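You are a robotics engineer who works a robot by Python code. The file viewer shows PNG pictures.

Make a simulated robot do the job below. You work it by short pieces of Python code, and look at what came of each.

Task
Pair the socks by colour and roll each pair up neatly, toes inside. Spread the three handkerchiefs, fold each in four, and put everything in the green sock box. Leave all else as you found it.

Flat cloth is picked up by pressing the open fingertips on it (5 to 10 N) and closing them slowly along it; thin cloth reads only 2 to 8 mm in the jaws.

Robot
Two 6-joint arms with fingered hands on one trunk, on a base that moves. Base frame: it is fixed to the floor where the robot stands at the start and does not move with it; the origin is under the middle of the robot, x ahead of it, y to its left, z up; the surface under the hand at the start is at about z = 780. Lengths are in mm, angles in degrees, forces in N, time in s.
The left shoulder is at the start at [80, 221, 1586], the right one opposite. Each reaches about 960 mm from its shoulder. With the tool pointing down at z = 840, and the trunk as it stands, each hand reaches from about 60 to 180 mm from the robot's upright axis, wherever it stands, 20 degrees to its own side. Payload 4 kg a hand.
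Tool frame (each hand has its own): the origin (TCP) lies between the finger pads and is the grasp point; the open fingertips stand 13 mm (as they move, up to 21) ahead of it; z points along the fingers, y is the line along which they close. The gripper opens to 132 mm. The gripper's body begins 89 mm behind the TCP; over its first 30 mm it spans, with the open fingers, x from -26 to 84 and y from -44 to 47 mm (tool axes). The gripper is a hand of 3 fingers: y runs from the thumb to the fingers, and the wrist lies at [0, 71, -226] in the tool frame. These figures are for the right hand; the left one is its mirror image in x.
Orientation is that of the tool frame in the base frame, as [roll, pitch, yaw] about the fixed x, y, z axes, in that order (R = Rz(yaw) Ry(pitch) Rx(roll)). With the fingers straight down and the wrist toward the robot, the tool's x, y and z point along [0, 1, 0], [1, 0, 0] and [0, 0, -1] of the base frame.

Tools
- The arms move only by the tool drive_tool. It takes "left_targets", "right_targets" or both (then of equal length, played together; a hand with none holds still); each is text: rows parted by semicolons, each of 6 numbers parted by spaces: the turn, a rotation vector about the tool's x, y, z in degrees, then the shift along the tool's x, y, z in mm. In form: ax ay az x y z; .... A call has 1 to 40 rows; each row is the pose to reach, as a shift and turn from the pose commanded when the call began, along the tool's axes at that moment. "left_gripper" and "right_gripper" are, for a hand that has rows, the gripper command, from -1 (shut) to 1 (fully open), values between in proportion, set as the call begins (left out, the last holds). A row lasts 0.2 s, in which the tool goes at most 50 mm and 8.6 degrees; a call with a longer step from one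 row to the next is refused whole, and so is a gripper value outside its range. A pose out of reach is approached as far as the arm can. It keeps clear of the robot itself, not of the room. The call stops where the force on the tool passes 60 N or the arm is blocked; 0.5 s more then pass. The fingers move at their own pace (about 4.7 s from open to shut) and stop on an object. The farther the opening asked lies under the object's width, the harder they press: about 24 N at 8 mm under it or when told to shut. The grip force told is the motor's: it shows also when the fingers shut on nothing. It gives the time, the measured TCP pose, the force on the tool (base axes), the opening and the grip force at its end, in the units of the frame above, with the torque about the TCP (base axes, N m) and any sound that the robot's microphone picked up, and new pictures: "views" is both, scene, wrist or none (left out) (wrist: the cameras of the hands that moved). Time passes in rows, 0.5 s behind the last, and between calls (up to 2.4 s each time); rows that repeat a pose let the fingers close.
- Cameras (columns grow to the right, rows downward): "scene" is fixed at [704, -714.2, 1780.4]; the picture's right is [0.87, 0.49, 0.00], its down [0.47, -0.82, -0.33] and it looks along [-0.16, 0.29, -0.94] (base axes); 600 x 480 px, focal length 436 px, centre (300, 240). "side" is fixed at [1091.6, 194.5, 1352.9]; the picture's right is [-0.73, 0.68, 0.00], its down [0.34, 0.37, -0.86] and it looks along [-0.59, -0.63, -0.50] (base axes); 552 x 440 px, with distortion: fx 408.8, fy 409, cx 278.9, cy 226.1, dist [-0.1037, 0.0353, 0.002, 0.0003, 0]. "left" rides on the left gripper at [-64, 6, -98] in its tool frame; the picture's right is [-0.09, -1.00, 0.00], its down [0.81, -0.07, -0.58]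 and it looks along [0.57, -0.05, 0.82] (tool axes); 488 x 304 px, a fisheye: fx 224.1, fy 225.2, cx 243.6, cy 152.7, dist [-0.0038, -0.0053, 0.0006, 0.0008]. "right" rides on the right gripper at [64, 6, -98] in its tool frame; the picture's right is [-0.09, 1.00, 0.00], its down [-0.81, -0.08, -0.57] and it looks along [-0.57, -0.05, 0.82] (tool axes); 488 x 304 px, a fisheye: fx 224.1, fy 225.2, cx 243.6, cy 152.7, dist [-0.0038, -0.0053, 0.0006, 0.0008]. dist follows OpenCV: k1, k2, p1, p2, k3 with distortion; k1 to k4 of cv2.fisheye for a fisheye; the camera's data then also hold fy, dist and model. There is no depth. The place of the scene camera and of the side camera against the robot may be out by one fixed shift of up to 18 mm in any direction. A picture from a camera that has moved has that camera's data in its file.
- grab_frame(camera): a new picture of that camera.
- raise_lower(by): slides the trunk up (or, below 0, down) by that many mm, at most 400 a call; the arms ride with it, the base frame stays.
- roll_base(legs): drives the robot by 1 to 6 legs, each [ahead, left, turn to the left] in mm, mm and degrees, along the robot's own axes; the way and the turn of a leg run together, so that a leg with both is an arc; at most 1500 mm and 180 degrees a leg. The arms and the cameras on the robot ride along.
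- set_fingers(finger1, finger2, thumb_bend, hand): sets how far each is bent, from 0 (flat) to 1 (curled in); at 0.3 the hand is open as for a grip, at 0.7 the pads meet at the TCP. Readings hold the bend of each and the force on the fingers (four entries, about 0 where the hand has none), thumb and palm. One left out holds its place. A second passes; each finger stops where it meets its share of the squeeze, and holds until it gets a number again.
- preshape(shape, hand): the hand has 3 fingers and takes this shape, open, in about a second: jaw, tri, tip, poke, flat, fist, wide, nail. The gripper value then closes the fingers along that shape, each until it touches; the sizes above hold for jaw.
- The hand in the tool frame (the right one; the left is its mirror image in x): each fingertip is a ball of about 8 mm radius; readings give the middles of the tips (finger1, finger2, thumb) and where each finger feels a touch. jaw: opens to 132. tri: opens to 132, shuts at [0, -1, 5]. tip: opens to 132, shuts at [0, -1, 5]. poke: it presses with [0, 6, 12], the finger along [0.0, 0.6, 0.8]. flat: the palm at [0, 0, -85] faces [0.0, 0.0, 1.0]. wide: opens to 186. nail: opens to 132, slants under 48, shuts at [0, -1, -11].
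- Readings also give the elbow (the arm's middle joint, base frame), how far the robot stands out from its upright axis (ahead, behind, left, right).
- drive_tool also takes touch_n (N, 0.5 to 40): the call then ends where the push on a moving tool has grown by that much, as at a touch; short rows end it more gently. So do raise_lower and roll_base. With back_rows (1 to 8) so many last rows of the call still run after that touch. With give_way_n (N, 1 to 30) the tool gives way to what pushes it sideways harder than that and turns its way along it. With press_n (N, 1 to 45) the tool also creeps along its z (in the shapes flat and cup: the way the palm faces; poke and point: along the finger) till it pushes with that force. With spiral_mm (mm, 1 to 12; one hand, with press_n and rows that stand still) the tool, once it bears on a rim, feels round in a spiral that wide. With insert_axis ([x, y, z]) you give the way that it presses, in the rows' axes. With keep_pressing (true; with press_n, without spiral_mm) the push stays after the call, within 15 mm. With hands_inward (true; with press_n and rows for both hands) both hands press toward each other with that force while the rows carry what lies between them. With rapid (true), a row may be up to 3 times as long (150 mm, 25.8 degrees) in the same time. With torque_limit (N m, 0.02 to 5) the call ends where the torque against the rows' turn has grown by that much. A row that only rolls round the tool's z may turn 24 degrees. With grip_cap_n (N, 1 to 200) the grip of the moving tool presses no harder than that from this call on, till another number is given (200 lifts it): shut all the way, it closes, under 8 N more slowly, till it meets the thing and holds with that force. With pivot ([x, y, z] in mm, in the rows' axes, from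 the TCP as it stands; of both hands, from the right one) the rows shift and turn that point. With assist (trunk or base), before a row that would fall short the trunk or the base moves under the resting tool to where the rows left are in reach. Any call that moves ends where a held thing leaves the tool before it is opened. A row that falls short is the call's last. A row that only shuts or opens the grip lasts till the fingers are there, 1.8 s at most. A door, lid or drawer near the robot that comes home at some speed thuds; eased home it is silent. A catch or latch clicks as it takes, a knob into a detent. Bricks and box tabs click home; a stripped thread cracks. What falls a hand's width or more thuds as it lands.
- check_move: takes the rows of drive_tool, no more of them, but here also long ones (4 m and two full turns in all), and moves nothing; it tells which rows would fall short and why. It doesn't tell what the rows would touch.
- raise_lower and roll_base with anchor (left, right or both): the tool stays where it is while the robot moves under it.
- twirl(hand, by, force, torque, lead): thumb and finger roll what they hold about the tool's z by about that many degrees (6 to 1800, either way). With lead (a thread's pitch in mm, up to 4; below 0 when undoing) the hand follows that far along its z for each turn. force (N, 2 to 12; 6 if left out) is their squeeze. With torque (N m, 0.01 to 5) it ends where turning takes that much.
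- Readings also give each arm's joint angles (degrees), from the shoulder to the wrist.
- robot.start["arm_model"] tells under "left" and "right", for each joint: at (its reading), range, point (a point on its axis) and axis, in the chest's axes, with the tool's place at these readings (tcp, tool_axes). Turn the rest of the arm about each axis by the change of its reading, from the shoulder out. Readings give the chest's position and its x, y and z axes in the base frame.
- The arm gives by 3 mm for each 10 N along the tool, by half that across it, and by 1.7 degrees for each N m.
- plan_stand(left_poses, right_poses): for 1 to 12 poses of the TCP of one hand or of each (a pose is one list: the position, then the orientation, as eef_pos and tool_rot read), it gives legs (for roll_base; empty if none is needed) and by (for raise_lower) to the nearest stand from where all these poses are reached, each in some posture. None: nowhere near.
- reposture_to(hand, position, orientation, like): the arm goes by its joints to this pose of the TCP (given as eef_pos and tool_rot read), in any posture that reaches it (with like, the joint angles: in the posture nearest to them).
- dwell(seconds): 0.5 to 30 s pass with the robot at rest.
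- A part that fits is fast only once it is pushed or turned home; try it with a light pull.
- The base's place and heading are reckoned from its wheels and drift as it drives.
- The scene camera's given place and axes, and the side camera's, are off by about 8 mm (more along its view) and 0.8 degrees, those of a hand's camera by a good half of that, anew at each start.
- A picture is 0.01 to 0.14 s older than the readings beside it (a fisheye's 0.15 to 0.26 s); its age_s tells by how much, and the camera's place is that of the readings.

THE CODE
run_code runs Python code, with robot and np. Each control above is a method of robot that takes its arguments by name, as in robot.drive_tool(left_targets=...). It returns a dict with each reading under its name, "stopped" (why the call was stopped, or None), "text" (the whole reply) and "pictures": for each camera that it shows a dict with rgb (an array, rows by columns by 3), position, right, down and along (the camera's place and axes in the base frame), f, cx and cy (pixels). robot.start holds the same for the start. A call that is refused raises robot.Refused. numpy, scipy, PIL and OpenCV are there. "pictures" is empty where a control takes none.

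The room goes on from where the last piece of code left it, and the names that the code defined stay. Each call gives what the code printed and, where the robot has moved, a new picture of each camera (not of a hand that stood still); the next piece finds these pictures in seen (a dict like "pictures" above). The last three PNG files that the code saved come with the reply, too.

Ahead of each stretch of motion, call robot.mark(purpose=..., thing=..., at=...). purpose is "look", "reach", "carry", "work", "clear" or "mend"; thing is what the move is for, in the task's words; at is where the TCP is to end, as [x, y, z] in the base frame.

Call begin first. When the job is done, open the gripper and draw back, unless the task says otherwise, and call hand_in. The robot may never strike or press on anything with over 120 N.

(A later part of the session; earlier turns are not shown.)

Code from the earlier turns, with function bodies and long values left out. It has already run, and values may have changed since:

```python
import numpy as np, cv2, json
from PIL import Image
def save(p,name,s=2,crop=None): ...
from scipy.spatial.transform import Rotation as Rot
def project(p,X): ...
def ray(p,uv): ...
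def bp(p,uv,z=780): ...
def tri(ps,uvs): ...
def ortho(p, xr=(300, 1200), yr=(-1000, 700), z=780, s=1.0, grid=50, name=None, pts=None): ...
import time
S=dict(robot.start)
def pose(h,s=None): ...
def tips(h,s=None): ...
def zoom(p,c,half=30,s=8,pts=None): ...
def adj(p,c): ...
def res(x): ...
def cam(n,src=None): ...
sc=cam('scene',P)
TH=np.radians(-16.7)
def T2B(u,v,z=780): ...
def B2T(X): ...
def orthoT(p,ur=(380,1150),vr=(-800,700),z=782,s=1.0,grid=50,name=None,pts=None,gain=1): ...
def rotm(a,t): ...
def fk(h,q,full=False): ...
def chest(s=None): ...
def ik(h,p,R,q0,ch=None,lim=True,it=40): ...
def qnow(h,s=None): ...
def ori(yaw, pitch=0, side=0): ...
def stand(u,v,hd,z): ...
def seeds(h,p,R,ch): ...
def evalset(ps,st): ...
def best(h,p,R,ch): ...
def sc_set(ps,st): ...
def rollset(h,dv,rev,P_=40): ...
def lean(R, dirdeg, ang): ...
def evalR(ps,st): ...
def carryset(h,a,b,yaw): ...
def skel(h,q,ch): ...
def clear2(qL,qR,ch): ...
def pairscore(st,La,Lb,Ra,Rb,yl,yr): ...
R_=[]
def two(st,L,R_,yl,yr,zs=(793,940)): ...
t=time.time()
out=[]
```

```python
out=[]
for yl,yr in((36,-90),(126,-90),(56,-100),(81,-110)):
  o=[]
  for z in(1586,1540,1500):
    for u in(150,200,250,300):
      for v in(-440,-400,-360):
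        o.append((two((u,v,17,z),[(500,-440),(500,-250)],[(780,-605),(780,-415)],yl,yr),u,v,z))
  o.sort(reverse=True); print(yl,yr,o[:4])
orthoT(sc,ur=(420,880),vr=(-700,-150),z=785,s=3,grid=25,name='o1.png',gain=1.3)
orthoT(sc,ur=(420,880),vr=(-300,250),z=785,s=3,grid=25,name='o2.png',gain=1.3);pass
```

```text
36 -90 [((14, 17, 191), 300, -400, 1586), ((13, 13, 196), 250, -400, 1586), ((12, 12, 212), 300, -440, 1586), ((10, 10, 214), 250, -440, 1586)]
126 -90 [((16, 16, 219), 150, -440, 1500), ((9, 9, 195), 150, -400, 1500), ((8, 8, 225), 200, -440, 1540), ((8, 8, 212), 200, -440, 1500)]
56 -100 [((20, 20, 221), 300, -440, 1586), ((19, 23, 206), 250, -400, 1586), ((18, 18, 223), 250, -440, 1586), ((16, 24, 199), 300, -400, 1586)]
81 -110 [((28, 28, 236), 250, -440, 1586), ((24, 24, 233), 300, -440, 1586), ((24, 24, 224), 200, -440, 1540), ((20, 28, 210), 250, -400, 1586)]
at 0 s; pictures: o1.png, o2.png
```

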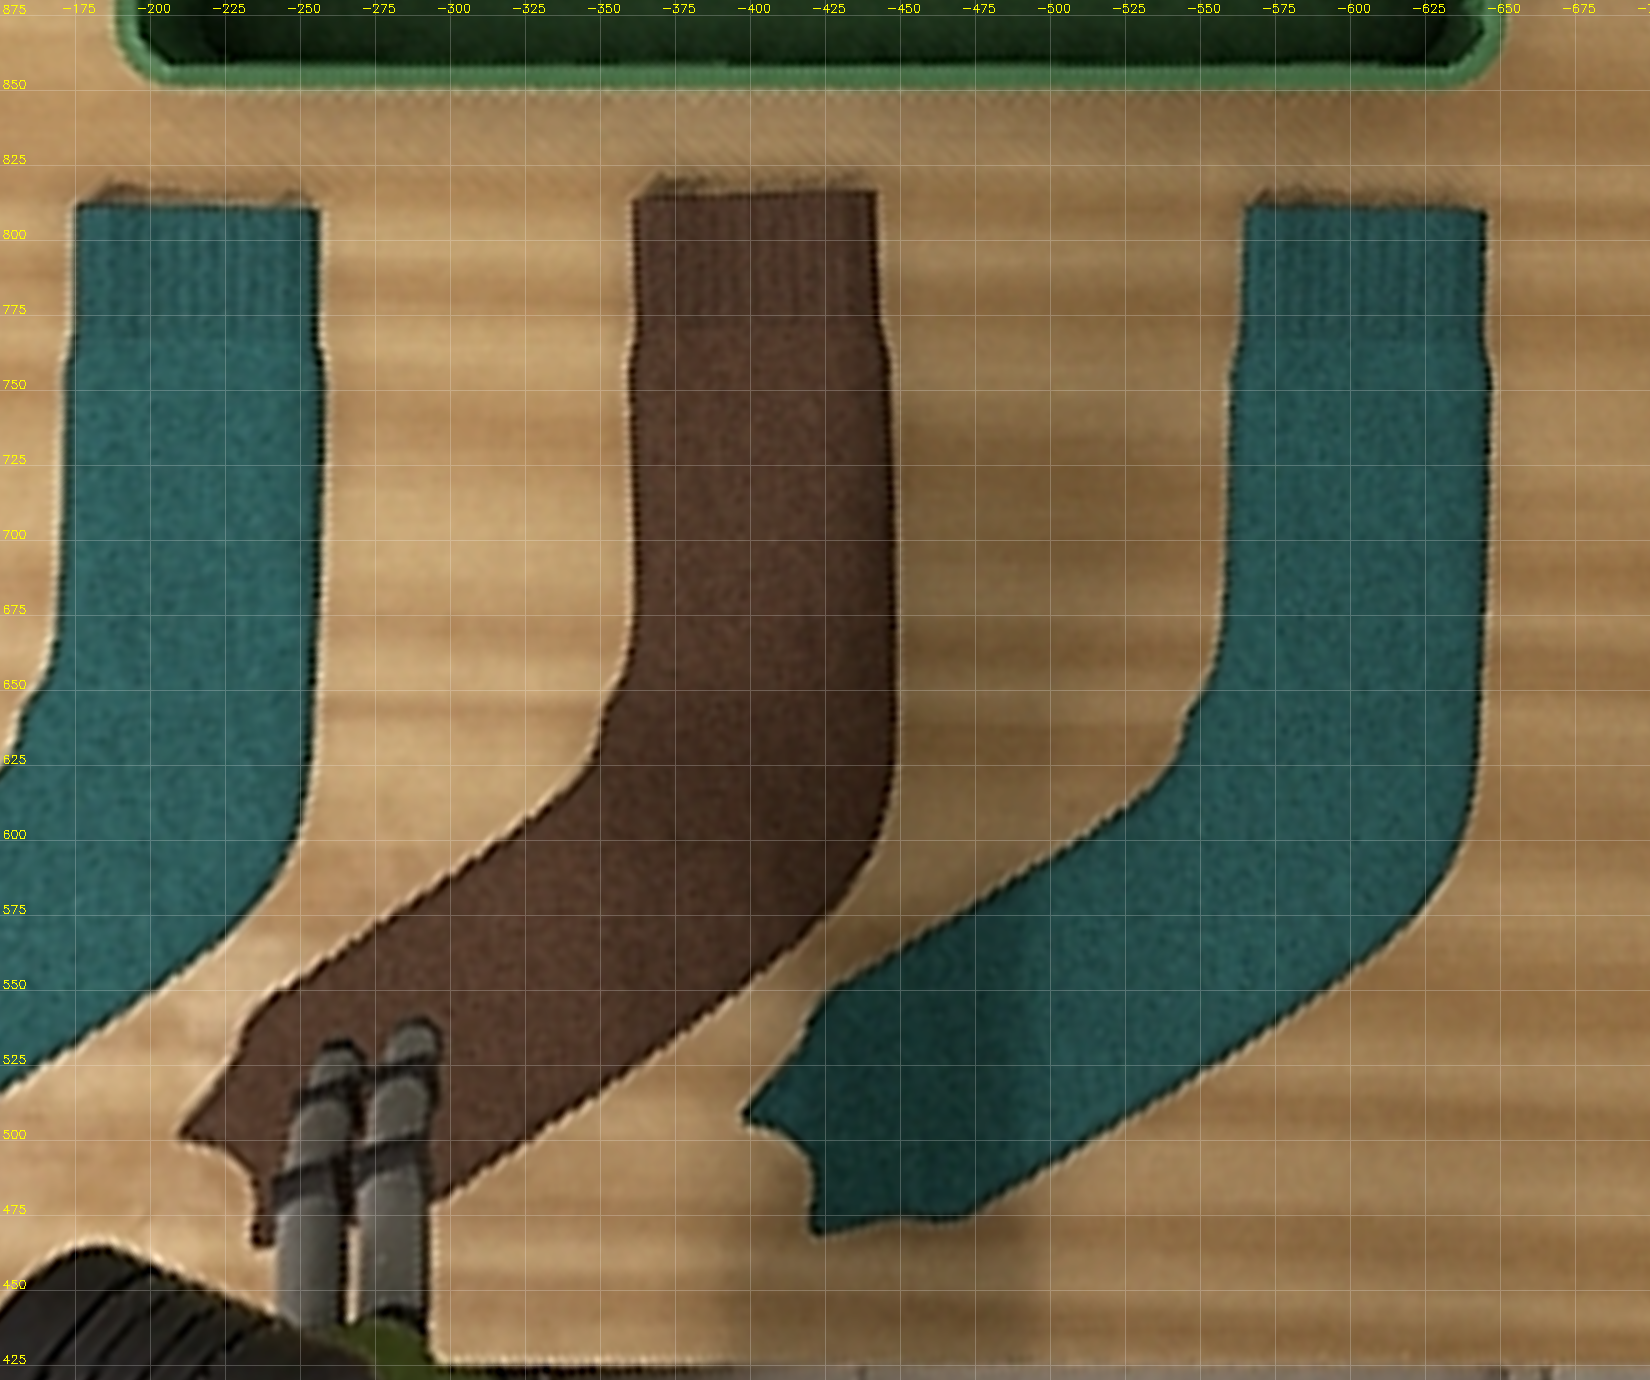

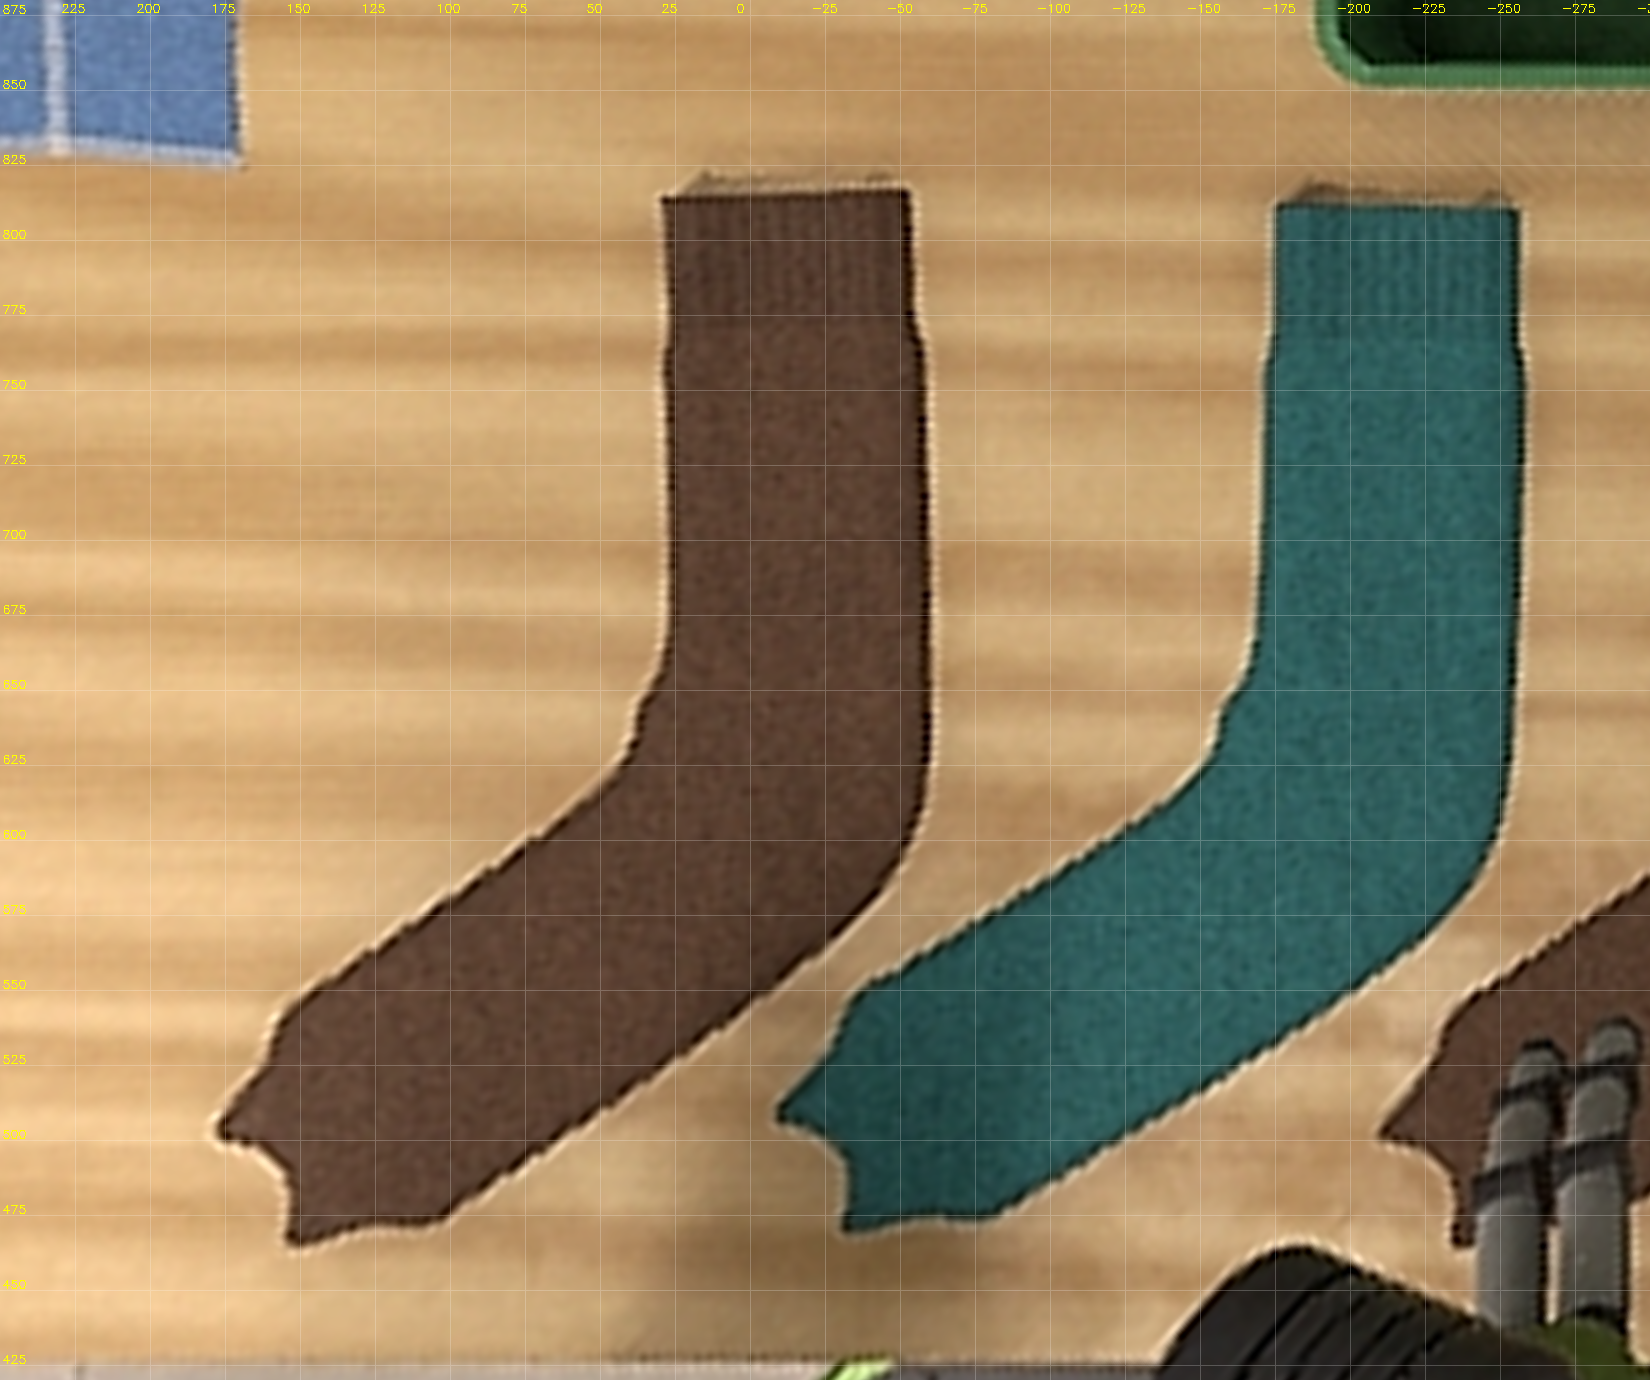

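```python
from scipy.spatial.transform import Slerp
from scipy.interpolate import PchipInterpolator
def upd(r):
    for k,v in r.items():
        if k not in('pictures','text'): S[k]=v
    return r
def tp(h): return B2T(pose(h)[0])
def tyaw(h):
    R=pose(h)[1]; y=B2T(R[:,1]); return np.degrees(np.arctan2(y[1],y[0]))
def rep(r=None,hs=('left','right')):
    if r is not None and r.get('stopped'): print('STOPPED:',r['stopped'])
    if r is not None:
        for ln in r['text'].split('\n'):
            if not ln.startswith(('left_','right_','clock','trunk travel','robot x','stands out','chest ')): print('  >',ln)
    for h in hs:
        print(h,'T',tp(h).round(1),'yaw %.0f'%tyaw(h),'z',B2T(pose(h)[1][:,2]).round(2),'F',B2T(S[h+'_ft_force']).round(1),'open',S[h+'_opening'],'grip',S[h+'_finger_force'],'tips',S[h+'_fingertips'],'ff',S[h+'_finger forces'],'q',qnow(h).round())
    print('t',S['clock'],'chest',B2T(S['chest position']).round(),S['robot x, y, heading'])
def G(o): return float(np.clip(o/66-1,-1,1))
def plan(W,v=35,w=7,n=None,ease=True,start=None):
    # W: {hand:[(posT,R),...]} same number of waypoints; returns {hand:[(posB,R)]}
    K=len(next(iter(W.values()))); seg=np.zeros(K); PP={};RR={}
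    for h,ws in W.items():
        p0,R0=start[h] if start else pose(h)
        PP[h]=np.array([p0]+[T2B(*x[0]) for x in ws]); Rs=[R0]
        for x in ws: Rs.append(Rs[-1] if x[1] is None else x[1])
        RR[h]=Rot.from_matrix(np.array(Rs))
        d=np.linalg.norm(np.diff(PP[h],axis=0),axis=1)/v; a=np.degrees((RR[h][:-1].inv()*RR[h][1:]).magnitude())/w
        seg=np.maximum(seg,np.maximum(d,a))
    seg=np.maximum(seg,1e-3); T=np.r_[0,np.cumsum(seg)]
    N=n or int(np.ceil(T[-1]*1.08+(1.5 if ease else 0))); N=max(N,1)
    wts=np.ones(N)
    if ease and N>=4: wts[0]=wts[-1]=.45; wts[1]=wts[-2]=.85 if N>=6 else 1
    ts=np.minimum(np.cumsum(wts)/wts.sum()*T[-1],T[-1]); out={}
    for h in W:
        ps=PchipInterpolator(T,PP[h])(ts) if K>1 else np.array([PP[h][0]+(PP[h][1]-PP[h][0])*t/T[-1] for t in ts])
        out[h]=list(zip(ps,Slerp(T,RR[h])(ts).as_matrix()))
    return out
def rows(h,tr):
    p0,R0=pose(h); return '; '.join(' '.join('%.2f'%x for x in np.r_[np.degrees(Rot.from_matrix(R0.T@R).as_rotvec()),R0.T@(p-p0)]) for p,R in tr)
def sim(TR,ch=None,pr=True):
    ch=ch or chest(); Q={}; ok=True
    for h,tr in TR.items():
        q=qnow(h); qs=[];ms=[];es=[]
        for p,R in tr: q,e,m=ik(h,p,R,q,ch); qs.append(q); ms.append(m); es.append(e)
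        Q[h]=qs; ok&=max(es)<3
        if pr: print('sim',h,len(tr),'rows, err %.1f'%max(es),'margins',np.min(ms,0).round(),'end',q.round())
    N=len(next(iter(TR.values())))
    c=min(clear2(Q['left'][i] if 'left' in Q else qnow('left'),Q['right'][i] if 'right' in Q else qnow('right'),ch) for i in range(N))
    if pr: print('arm clearance %.0f'%c)
    return ok
LOG=[]
def go(W,v=35,w=7,n=None,grip=None,hold=0,ease=True,force=False,**kw):
    TR=plan(W,v,w,n,ease)
    if not sim(TR) and not force: raise Exception('not reachable by my model')
    N=len(next(iter(TR.values())))+hold
    for h in TR: TR[h]=TR[h]+[TR[h][-1]]*hold
    r=None
    for i in range(0,N,40):
        a={h+'_targets':rows(h,TR[h][i:i+40]) for h in TR}
        if grip and i==0:
            for h,o in grip.items(): a[h+'_gripper']=G(o)
        r=upd(robot.drive_tool(**a,**kw)); LOG.append(r['text'])
        if r['stopped']: break
    return r
def mark(purpose,thing,at): robot.mark(purpose=purpose,thing=thing,at=[round(float(x)) for x in T2B(*at)])
def roll(du,dv,turn=0,**kw):
    hd=np.radians(S['robot x, y, heading'][2]); d=T2B(du,dv,0)
    a=d[0]*np.cos(hd)+d[1]*np.sin(hd); l=-d[0]*np.sin(hd)+d[1]*np.cos(hd)
    return upd(robot.roll_base(legs=[[round(float(a),1),round(float(l),1),turn]],**kw))
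YL,YR=42,-92
W={'left':[((218,-25,865),ori(YL))],'right':[((497,-195,895),lean(ori(YR),0,8))]}
TRj=plan(W); sim(TRj)
print(robot.check_move(left_targets=rows('left',TRj['left']),right_targets=rows('right',TRj['right']))['text'])
```

```text
sim left 19 rows, err 0.2 margins [ 51.  62.  63. 124.   9.  97.] end [-56.  -4.  80.  40. -85.  75.]
sim right 19 rows, err 24.0 margins [ 73.  60.  60. 123.   0. 102.] end [ 30.  -6.  87.  41. -85.  70.]
arm clearance 251
right hand would fall short: row 2, 3, 4, 5, 6, 7, 8, 9, 10, 11, 12, 13, 14, 15, 16 (row 2: joint 5 at its end (1 is at the shoulder); short by 8.0 mm and 6.0 degrees; another posture of the arm reaches the last pose; with assist the robot looks for a place from which the rows are in reach)
left fingertips at the last pose, as now bent (base frame): [[273.0, -65.0, 861.0], [262.0, -43.0, 861.0], [133.0, -118.0, 862.0]]
right fingertips at the last pose, as now bent (base frame): [[407.0, -403.0, 892.0], [385.0, -395.0, 889.0], [444.0, -258.0, 892.0]]
at 0 s; pictures: scene, side
```

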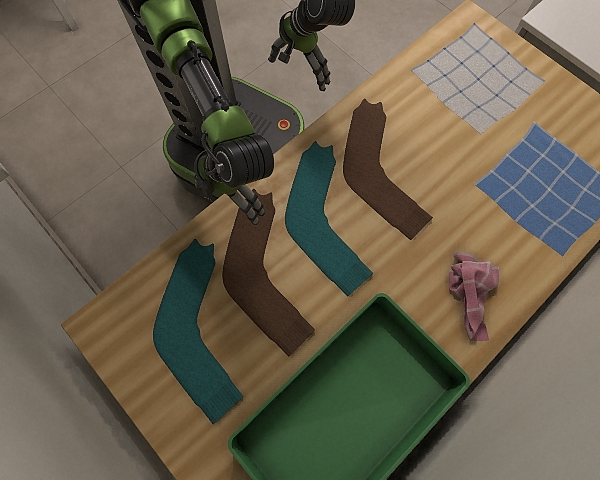

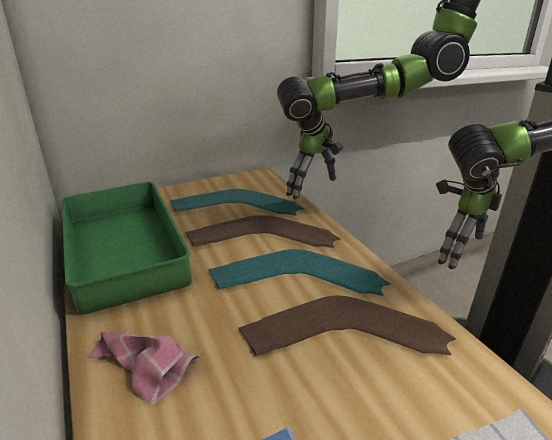

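```python
def fkB(h,q,ch=None):
    cp,cR=ch or chest(); p,R=fk(h,q); return cp+cR@p,cR@R
def planj(W,v=40,w=7.5,seed=None,n=None):
    # joint-wise path through waypoints
    ch=chest(); K=len(next(iter(W.values()))); Qs={}; seg=np.zeros(K)
    for h,ws in W.items():
        p0,R0=pose(h); q=ik(h,p0,R0,qnow(h),ch,lim=False)[0]; qs=[q]
        for i,(x,R) in enumerate(ws):
            s_,q=best(h,T2B(*x),R,ch)
            if s_<-100: raise Exception('far %s %d %s'%(h,i,s_))
            qs.append(q)
        Qs[h]=np.array(qs)
        for i in range(K):
            f=[fkB(h,qs[i]+(qs[i+1]-qs[i])*t) for t in np.linspace(0,1,11)]
            d=max(np.linalg.norm(a[0]-b[0]) for a,b in zip(f,f[1:]))*10/v
            a=max(np.degrees(Rot.from_matrix(a[1].T@b[1]).magnitude()) for a,b in zip(f,f[1:]))*10/w
            seg[i]=max(seg[i],d,a,1e-3)
    T=np.r_[0,np.cumsum(seg)]; N=n or int(np.ceil(T[-1]*(1.05 if K==1 else 1.2)+1.5))
    wts=np.ones(N)
    if N>=4: wts[0]=wts[-1]=.45
    ts=np.minimum(np.cumsum(wts)/wts.sum()*T[-1],T[-1]); out={}
    for h in W:
        qq=PchipInterpolator(T,Qs[h])(ts) if K>1 else [Qs[h][0]+(Qs[h][1]-Qs[h][0])*t/T[-1] for t in ts]
        out[h]=[fkB(h,q) for q in qq]
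        Z=np.array([B2T(p) for p,R in out[h]]); print(h,'path box',Z.min(0).round(),Z.max(0).round())
    return out
def run(TR,grip=None,hold=0,force=False,**kw):
    if not sim(TR) and not force: raise Exception('not reachable by my model')
    TR={h:t+[t[-1]]*hold for h,t in TR.items()}; N=len(next(iter(TR.values()))); r=None
    for i in range(0,N,40):
        a={h+'_targets':rows(h,TR[h][i:i+40]) for h in TR}
        if grip and i==0:
            for h,o in grip.items(): a[h+'_gripper']=G(o)
        r=upd(robot.drive_tool(**a,**kw)); LOG.append(r['text'])
        if r['stopped']: break
    return r
def chk(TR): print(robot.check_move(**{h+'_targets':rows(h,TR[h][:40]) for h in TR})['text'])
TRj=planj(W); sim(TRj); chk(TRj)
mark('reach','far teal sock',(790,-605,895))
r=run(TRj,grip={'left':40,'right':40}); rep(r)
print(S['stands out'])
```

```text
left path box [218. -25. 864.] [337.  30. 878.]
right path box [ 497. -320.  885.] [ 531. -195.  906.]
sim left 20 rows, err 0.1 margins [ 51.  62.  63. 124.   9.  97.] end [-56.  -4.  80.  40. -85.  75.]
sim right 20 rows, err 0.2 margins [ 76.  60.  60. 123.   1. 102.] end [ 30.  -6.  87.  41. -85.  70.]
arm clearance 251
every row is in reach
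left fingertips at the last pose, as now bent (base frame): [[273.0, -65.0, 861.0], [262.0, -43.0, 861.0], [133.0, -118.0, 862.0]]
right fingertips at the last pose, as now bent (base frame): [[407.0, -403.0, 892.0], [385.0, -395.0, 889.0], [444.0, -258.0, 892.0]]
sim left 20 rows, err 0.1 margins [ 51.  62.  63. 124.   9.  97.] end [-56.  -4.  80.  40. -85.  75.]
sim right 20 rows, err 0.2 margins [ 76.  60.  60. 123.   1. 102.] end [ 30.  -6.  87.  41. -85.  70.]
arm clearance 251
  > left joints allow a turn about the tool's z of: [270.0, -80.0]
  > right joints allow a turn about the tool's z of: [80.0, -260.0]
left T [217.7 -24.7 865.6] yaw 42 z [ 0. -0. -1.] F [-0.3  0.5  0.3] open 39.6 grip 0.1 tips [[-12.1, 27.3, 5.0], [12.4, 27.2, 4.9], [0.5, -27.4, 4.7]] ff [0.0, 0.0, 0.0, 0.0, 0.0, 0.1] q [-56.  -5.  81.  40. -85.  75.]
right T [ 496.1 -195.   895.6] yaw -92 z [ 0.14 -0.   -0.99] F [-0.2  0.5 -0.2] open 39.6 grip 0.1 tips [[12.0, 27.4, 4.5], [-12.3, 27.8, 4.7], [0.4, -29.8, 3.9]] ff [0.0, 0.1, 0.0, 0.0, 0.0, 0.0] q [ 30.  -6.  88.  41. -85.  70.]
t 5.0 chest [ 2.000e+00 -1.000e+00  1.586e+03] [2.6, 0.1, 0.3]
[490.0, 290.0, 320.0, 450.0]
at 5 s; pictures: scene, right, left, side
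```

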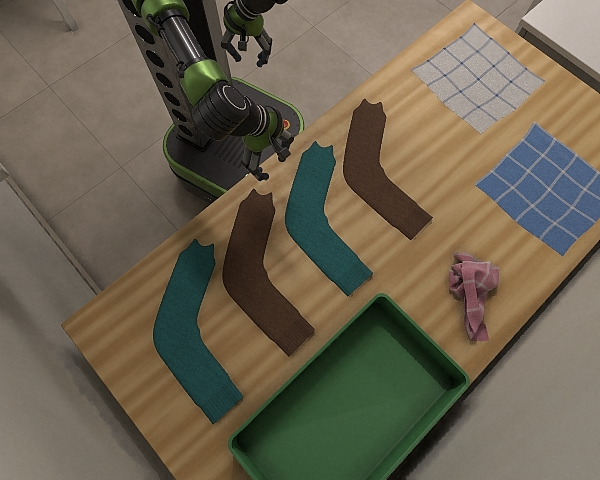

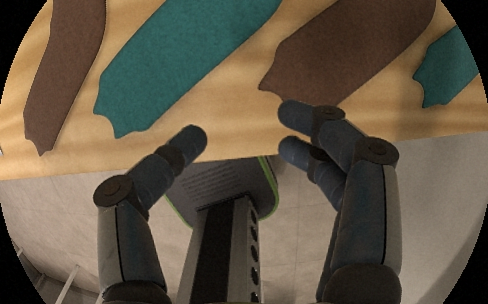

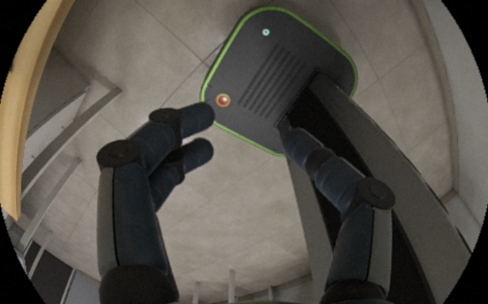

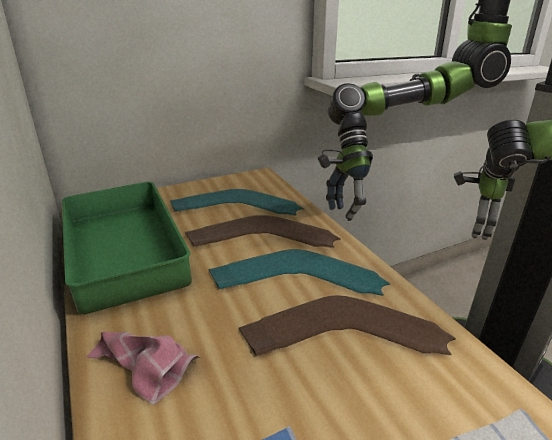

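```python
REF={k:cam(k,seen) for k in('scene','side')}; H0={k:seen[k] for k in('left','right')}
sd=REF['side']
def onv(p,uv,v):
    o=B2T(p['position']); w=B2T(ray(p,uv)); return o+w*(v-o[1])/w[1]
for uv in[(306,80),(308,88),(400,95),(545,100)]:
    print(uv,[onv(sd,uv,v).round() for v in(-800,-740)])
print('elbow',B2T(S['right_elbow'])+[285,-410,0]); 
sk=np.array([B2T(x) for x in skel('right',qnow('right'),chest())])+[285,-410,0]; print(sk[::3].round())
save(seen['side'],'s.png',4,(270,0,552,240)); save(seen['scene'],'s2.png',4,(0,100,200,400))
```

```text
(306, 80) [array([ 258., -800., 1067.]), array([ 293., -740., 1080.])]
(308, 88) [array([ 249., -800., 1038.]), array([ 284., -740., 1052.])]
(400, 95) [array([-187., -800.,  977.]), array([-132., -740.,  994.])]
(545, 100) [array([-1226.,  -800.,   876.]), array([-1123.,  -740.,   898.])]
elbow [ 421.68428595 -597.63636634 1208.9       ]
[[ 424. -598. 1586.]
 [ 423. -598. 1397.]
 [ 421. -598. 1209.]
 [ 529. -623. 1180.]
 [ 691. -661. 1135.]
 [ 748. -662. 1105.]
 [ 756. -627. 1058.]
 [ 761. -604. 1026.]
 [ 770. -604.  962.]
 [ 779. -605.  897.]]
at 5 s; pictures: s.png, s2.png
```

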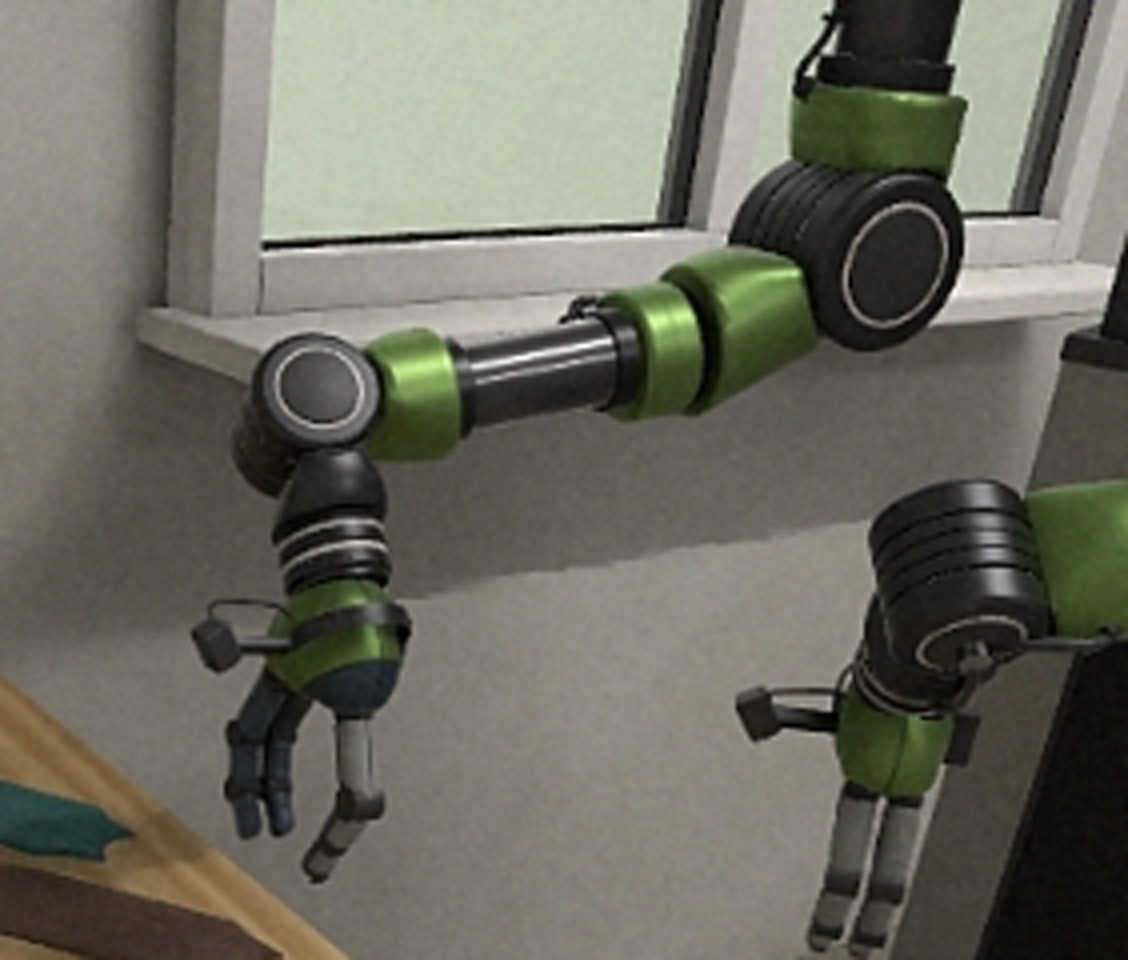

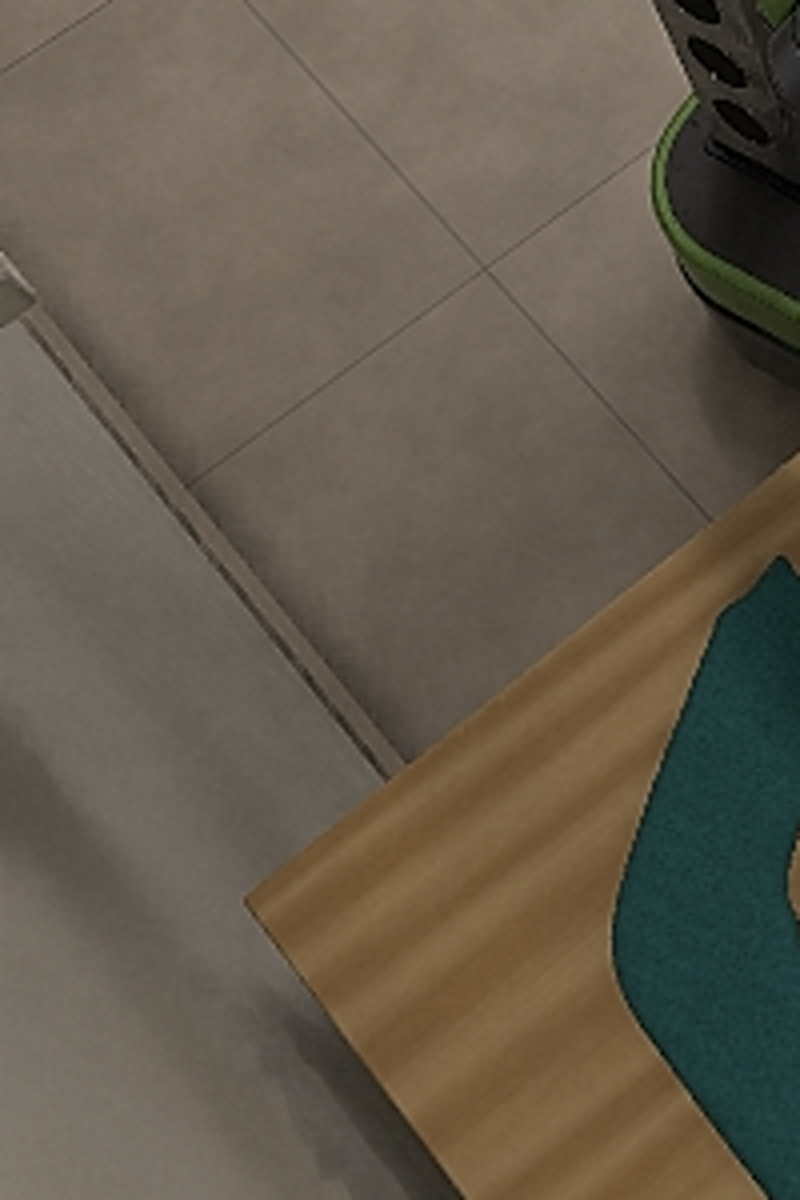

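```python
mark('reach','far teal sock',(782,-600,895))
r=roll(287,-405); rep(r)
```

```text
left T [ 506.2 -435.   865.5] yaw 42 z [ 0. -0. -1.] F [0.1 0.3 0.3] open 39.6 grip 0.2 tips [[-12.1, 27.3, 5.0], [12.4, 27.2, 4.9], [0.5, -27.4, 4.7]] ff [0.0, 0.0, 0.0, 0.1, 0.0, 0.1] q [-56.  -5.  81.  40. -85.  75.]
right T [ 785.5 -603.4  896.6] yaw -92 z [ 0.14 -0.   -0.99] F [-0.   0.7  0.7] open 39.6 grip 0.1 tips [[12.0, 27.4, 4.5], [-12.3, 27.8, 4.7], [0.4, -29.8, 3.9]] ff [0.0, 0.0, 0.0, 0.1, 0.0, 0.0] q [ 30.  -6.  88.  41. -85.  70.]
t 8.2 chest [ 290. -412. 1586.] [158.5, -476.8, 0.3]
at 8 s; pictures: scene, right, left, side
```

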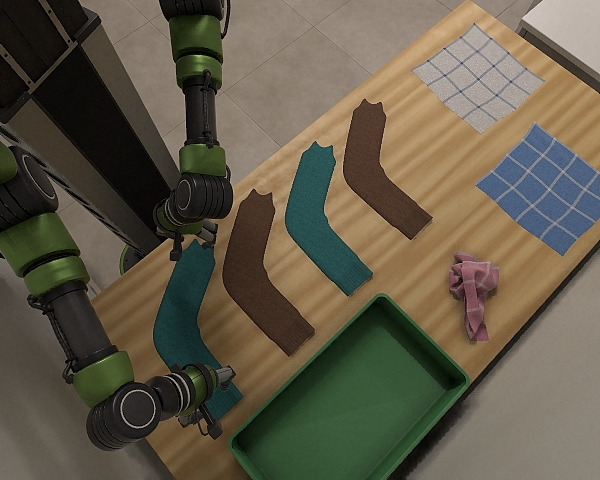

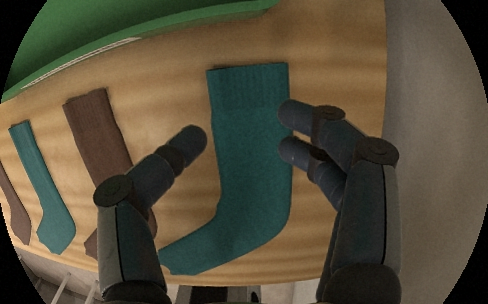

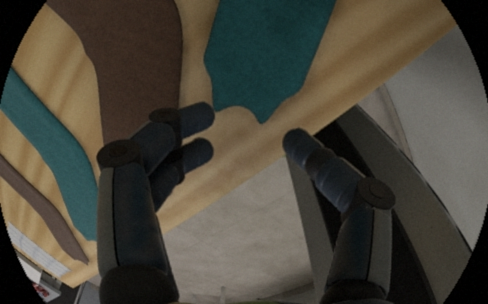

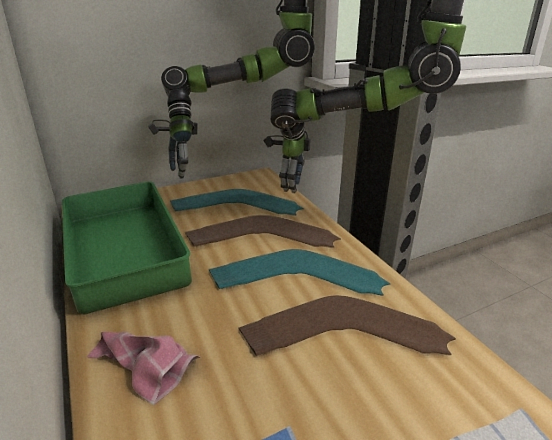

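```python
def trio(ps,ur,vr,z=785,s=3,grid=25,name='o1.png',gain=1.4,pts=None,axis=1):
    ims=[orthoT(p,ur=ur,vr=vr,z=z,s=s,grid=grid,gain=gain,pts=pts) for p in ps]
    Image.fromarray(np.concatenate(ims,axis)).save(name)
trio([REF['scene'],seen['left']],(420,620),(-560,-320),name='o1.png')
trio([REF['scene'],seen['right']],(660,860),(-700,-460),name='o2.png')
```

```text
at 8 s; pictures: o1.png, o2.png
```

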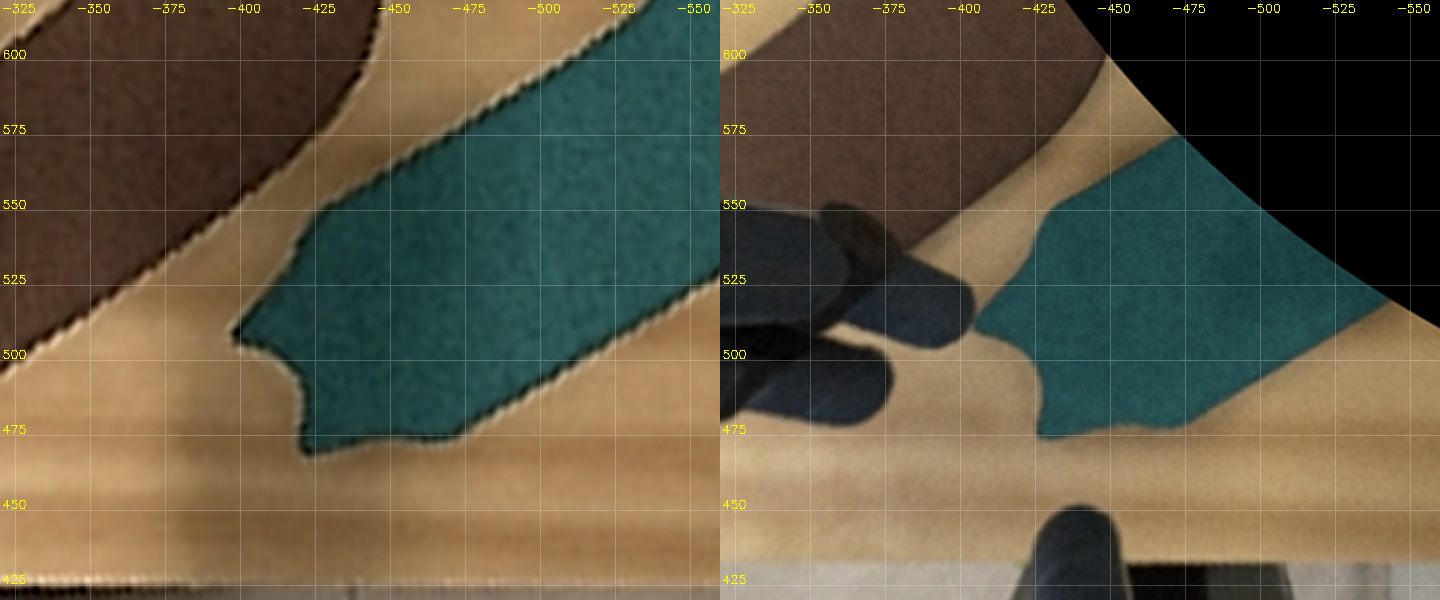

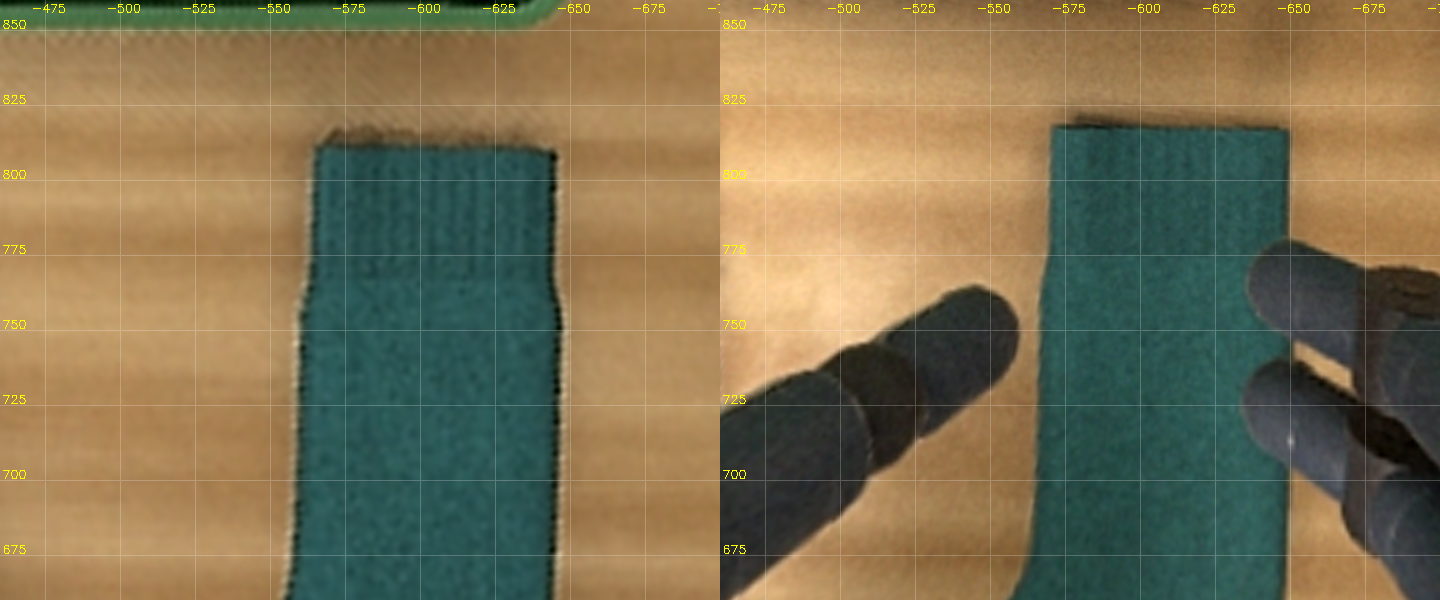

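```python
GL,GR=np.array([513,-446.]),np.array([790,-610.])
YL,YR=38,-91
mark('reach','far teal sock',(*GR,797))
r=run(plan({'left':[((*GL,825),ori(YL)),((*GL,802),None)],'right':[((*GR,835),ori(YR)),((*GR,802),None)]},v=25)); rep(r)
Z6='0 0 0 0 0 0'
def still(hs,n,grip=None,**kw):
    a={h+'_targets':'; '.join([Z6]*n) for h in hs}
    if grip:
        for h,o in grip.items(): a[h+'_gripper']=G(o)
    r=upd(robot.drive_tool(**a,**kw)); LOG.append(r['text']); return r
r=still(['left','right'],6,press_n=7); rep(r)
```

```text
sim left 6 rows, err 0.1 margins [ 50.  63.  58. 124.  31.  98.] end [-57.   4.  60.  40. -77.  64.]
sim right 6 rows, err 0.0 margins [ 77.  61.  53. 123.  31. 102.] end [ 30.   7.  55.  40. -76.  63.]
arm clearance 252
  > left joints allow a turn about the tool's z of: [260.0, -80.0]
  > right joints allow a turn about the tool's z of: [80.0, -260.0]
left T [ 512.9 -446.6  802.2] yaw 38 z [-0.  0. -1.] F [-0.2  0.2  0.3] open 39.6 grip 0.1 tips [[-12.1, 27.3, 5.0], [12.4, 27.2, 4.9], [0.5, -27.4, 4.7]] ff [0.1, 0.0, 0.1, 0.0, 0.1, 0.0] q [-57.   3.  61.  40. -77.  64.]
right T [ 791.3 -611.7  801.1] yaw -91 z [ 0.  0. -1.] F [ 0.1  0.4 -0.1] open 39.6 grip 0.1 tips [[12.0, 27.4, 4.5], [-12.3, 27.8, 4.7], [0.4, -29.8, 3.9]] ff [0.0, 0.0, 0.0, 0.0, 0.0, 0.0] q [ 30.   6.  57.  40. -76.  64.]
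t 10.6 chest [ 292. -415. 1586.] [158.5, -477.1, 0.3]
  > left joints allow a turn about the tool's z of: [260.0, -80.0]
  > right joints allow a turn about the tool's z of: [80.0, -260.0]
left T [ 512.8 -446.9  795.6] yaw 38 z [-0. -0. -1.] F [-1.6  1.5 10. ] open 39.3 grip 0.1 tips [[-12.1, 27.3, 5.0], [12.8, 26.7, 5.1], [0.5, -27.4, 4.7]] ff [0.1, 0.1, 0.0, 0.0, 0.0, 0.0] q [-57.   4.  58.  40. -76.  63.]
right T [ 791.4 -612.   795.2] yaw -91 z [ 0. -0. -1.] F [-1.2 -0.8  8. ] open 40.6 grip 0.1 tips [[12.0, 27.4, 4.5], [-12.3, 27.8, 4.7], [0.4, -29.8, 3.9]] ff [0.0, 0.1, 0.0, 0.0, 0.0, 0.1] q [ 30.   7.  54.  40. -75.  63.]
t 12.4 chest [ 290. -414. 1586.] [158.5, -477.1, 0.3]
at 12 s; pictures: scene, right, left, side
```

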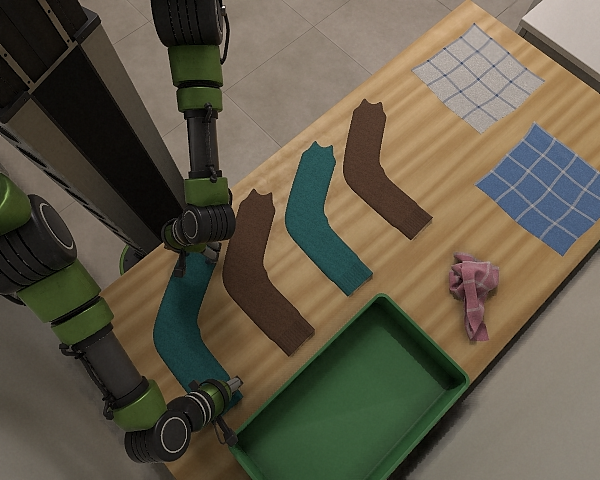

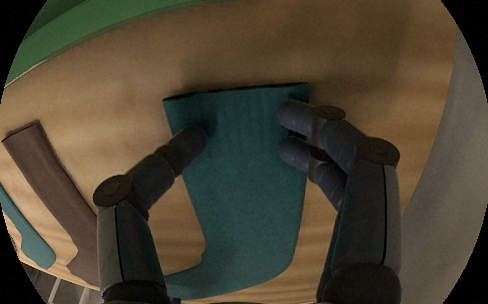

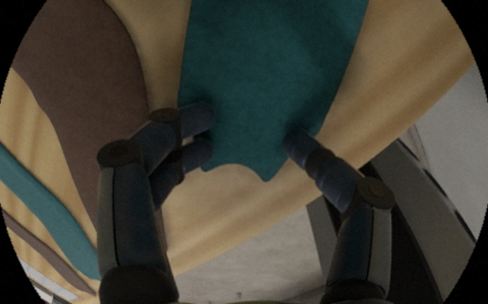

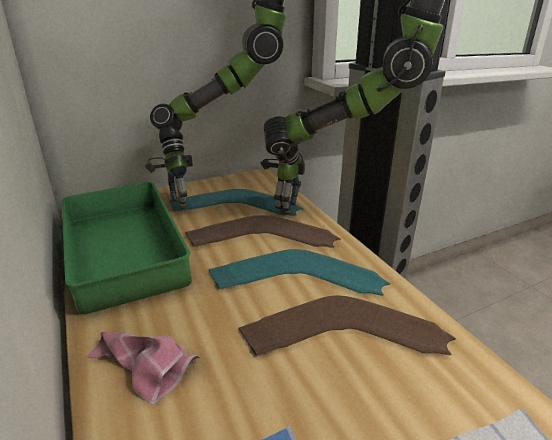

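```python
r=still(['left','right'],9,grip={'left':0,'right':0},press_n=7); rep(r)
def show(names,name='v.png',s=2,gain=1.5,src=None):
    ims=[]
    for n in names:
        p=src[n] if src else cam(n)
        ims.append(cv2.resize(np.clip(p['rgb'].astype('f4')*gain,0,255).astype('u1'),None,fx=s,fy=s,interpolation=cv2.INTER_CUBIC))
    Image.fromarray(np.vstack(ims)).save(name)
show(['left','right'])
```

```text
> left joints allow a turn about the tool's z of: [260.0, -80.0]
  > right joints allow a turn about the tool's z of: [80.0, -260.0]
left T [ 513.5 -447.3  794.9] yaw 38 z [ 0.  0. -1.] F [-0.   0.5  6.7] open 0.0 grip 24.2 tips [[-11.9, 4.1, 5.0], [11.6, 4.1, 4.8], [0.5, -8.7, 2.8]] ff [0.1, 0.1, 0.0, 0.0, 0.0, 0.0] q [-57.   4.  58.  40. -76.  63.]
right T [ 792.2 -611.5  795.5] yaw -91 z [ 0. -0. -1.] F [ 0.1 -0.7  7.1] open 0.0 grip 23.7 tips [[12.5, 4.6, 5.4], [-11.5, 7.1, 4.7], [-0.6, -7.2, 3.6]] ff [0.0, 0.0, 0.0, 0.0, 0.0, 0.0] q [ 30.   7.  54.  41. -75.  63.]
t 17.4 chest [ 291. -414. 1586.] [158.5, -477.1, 0.3]
at 17 s; pictures: scene, right, left, side, v.png
```

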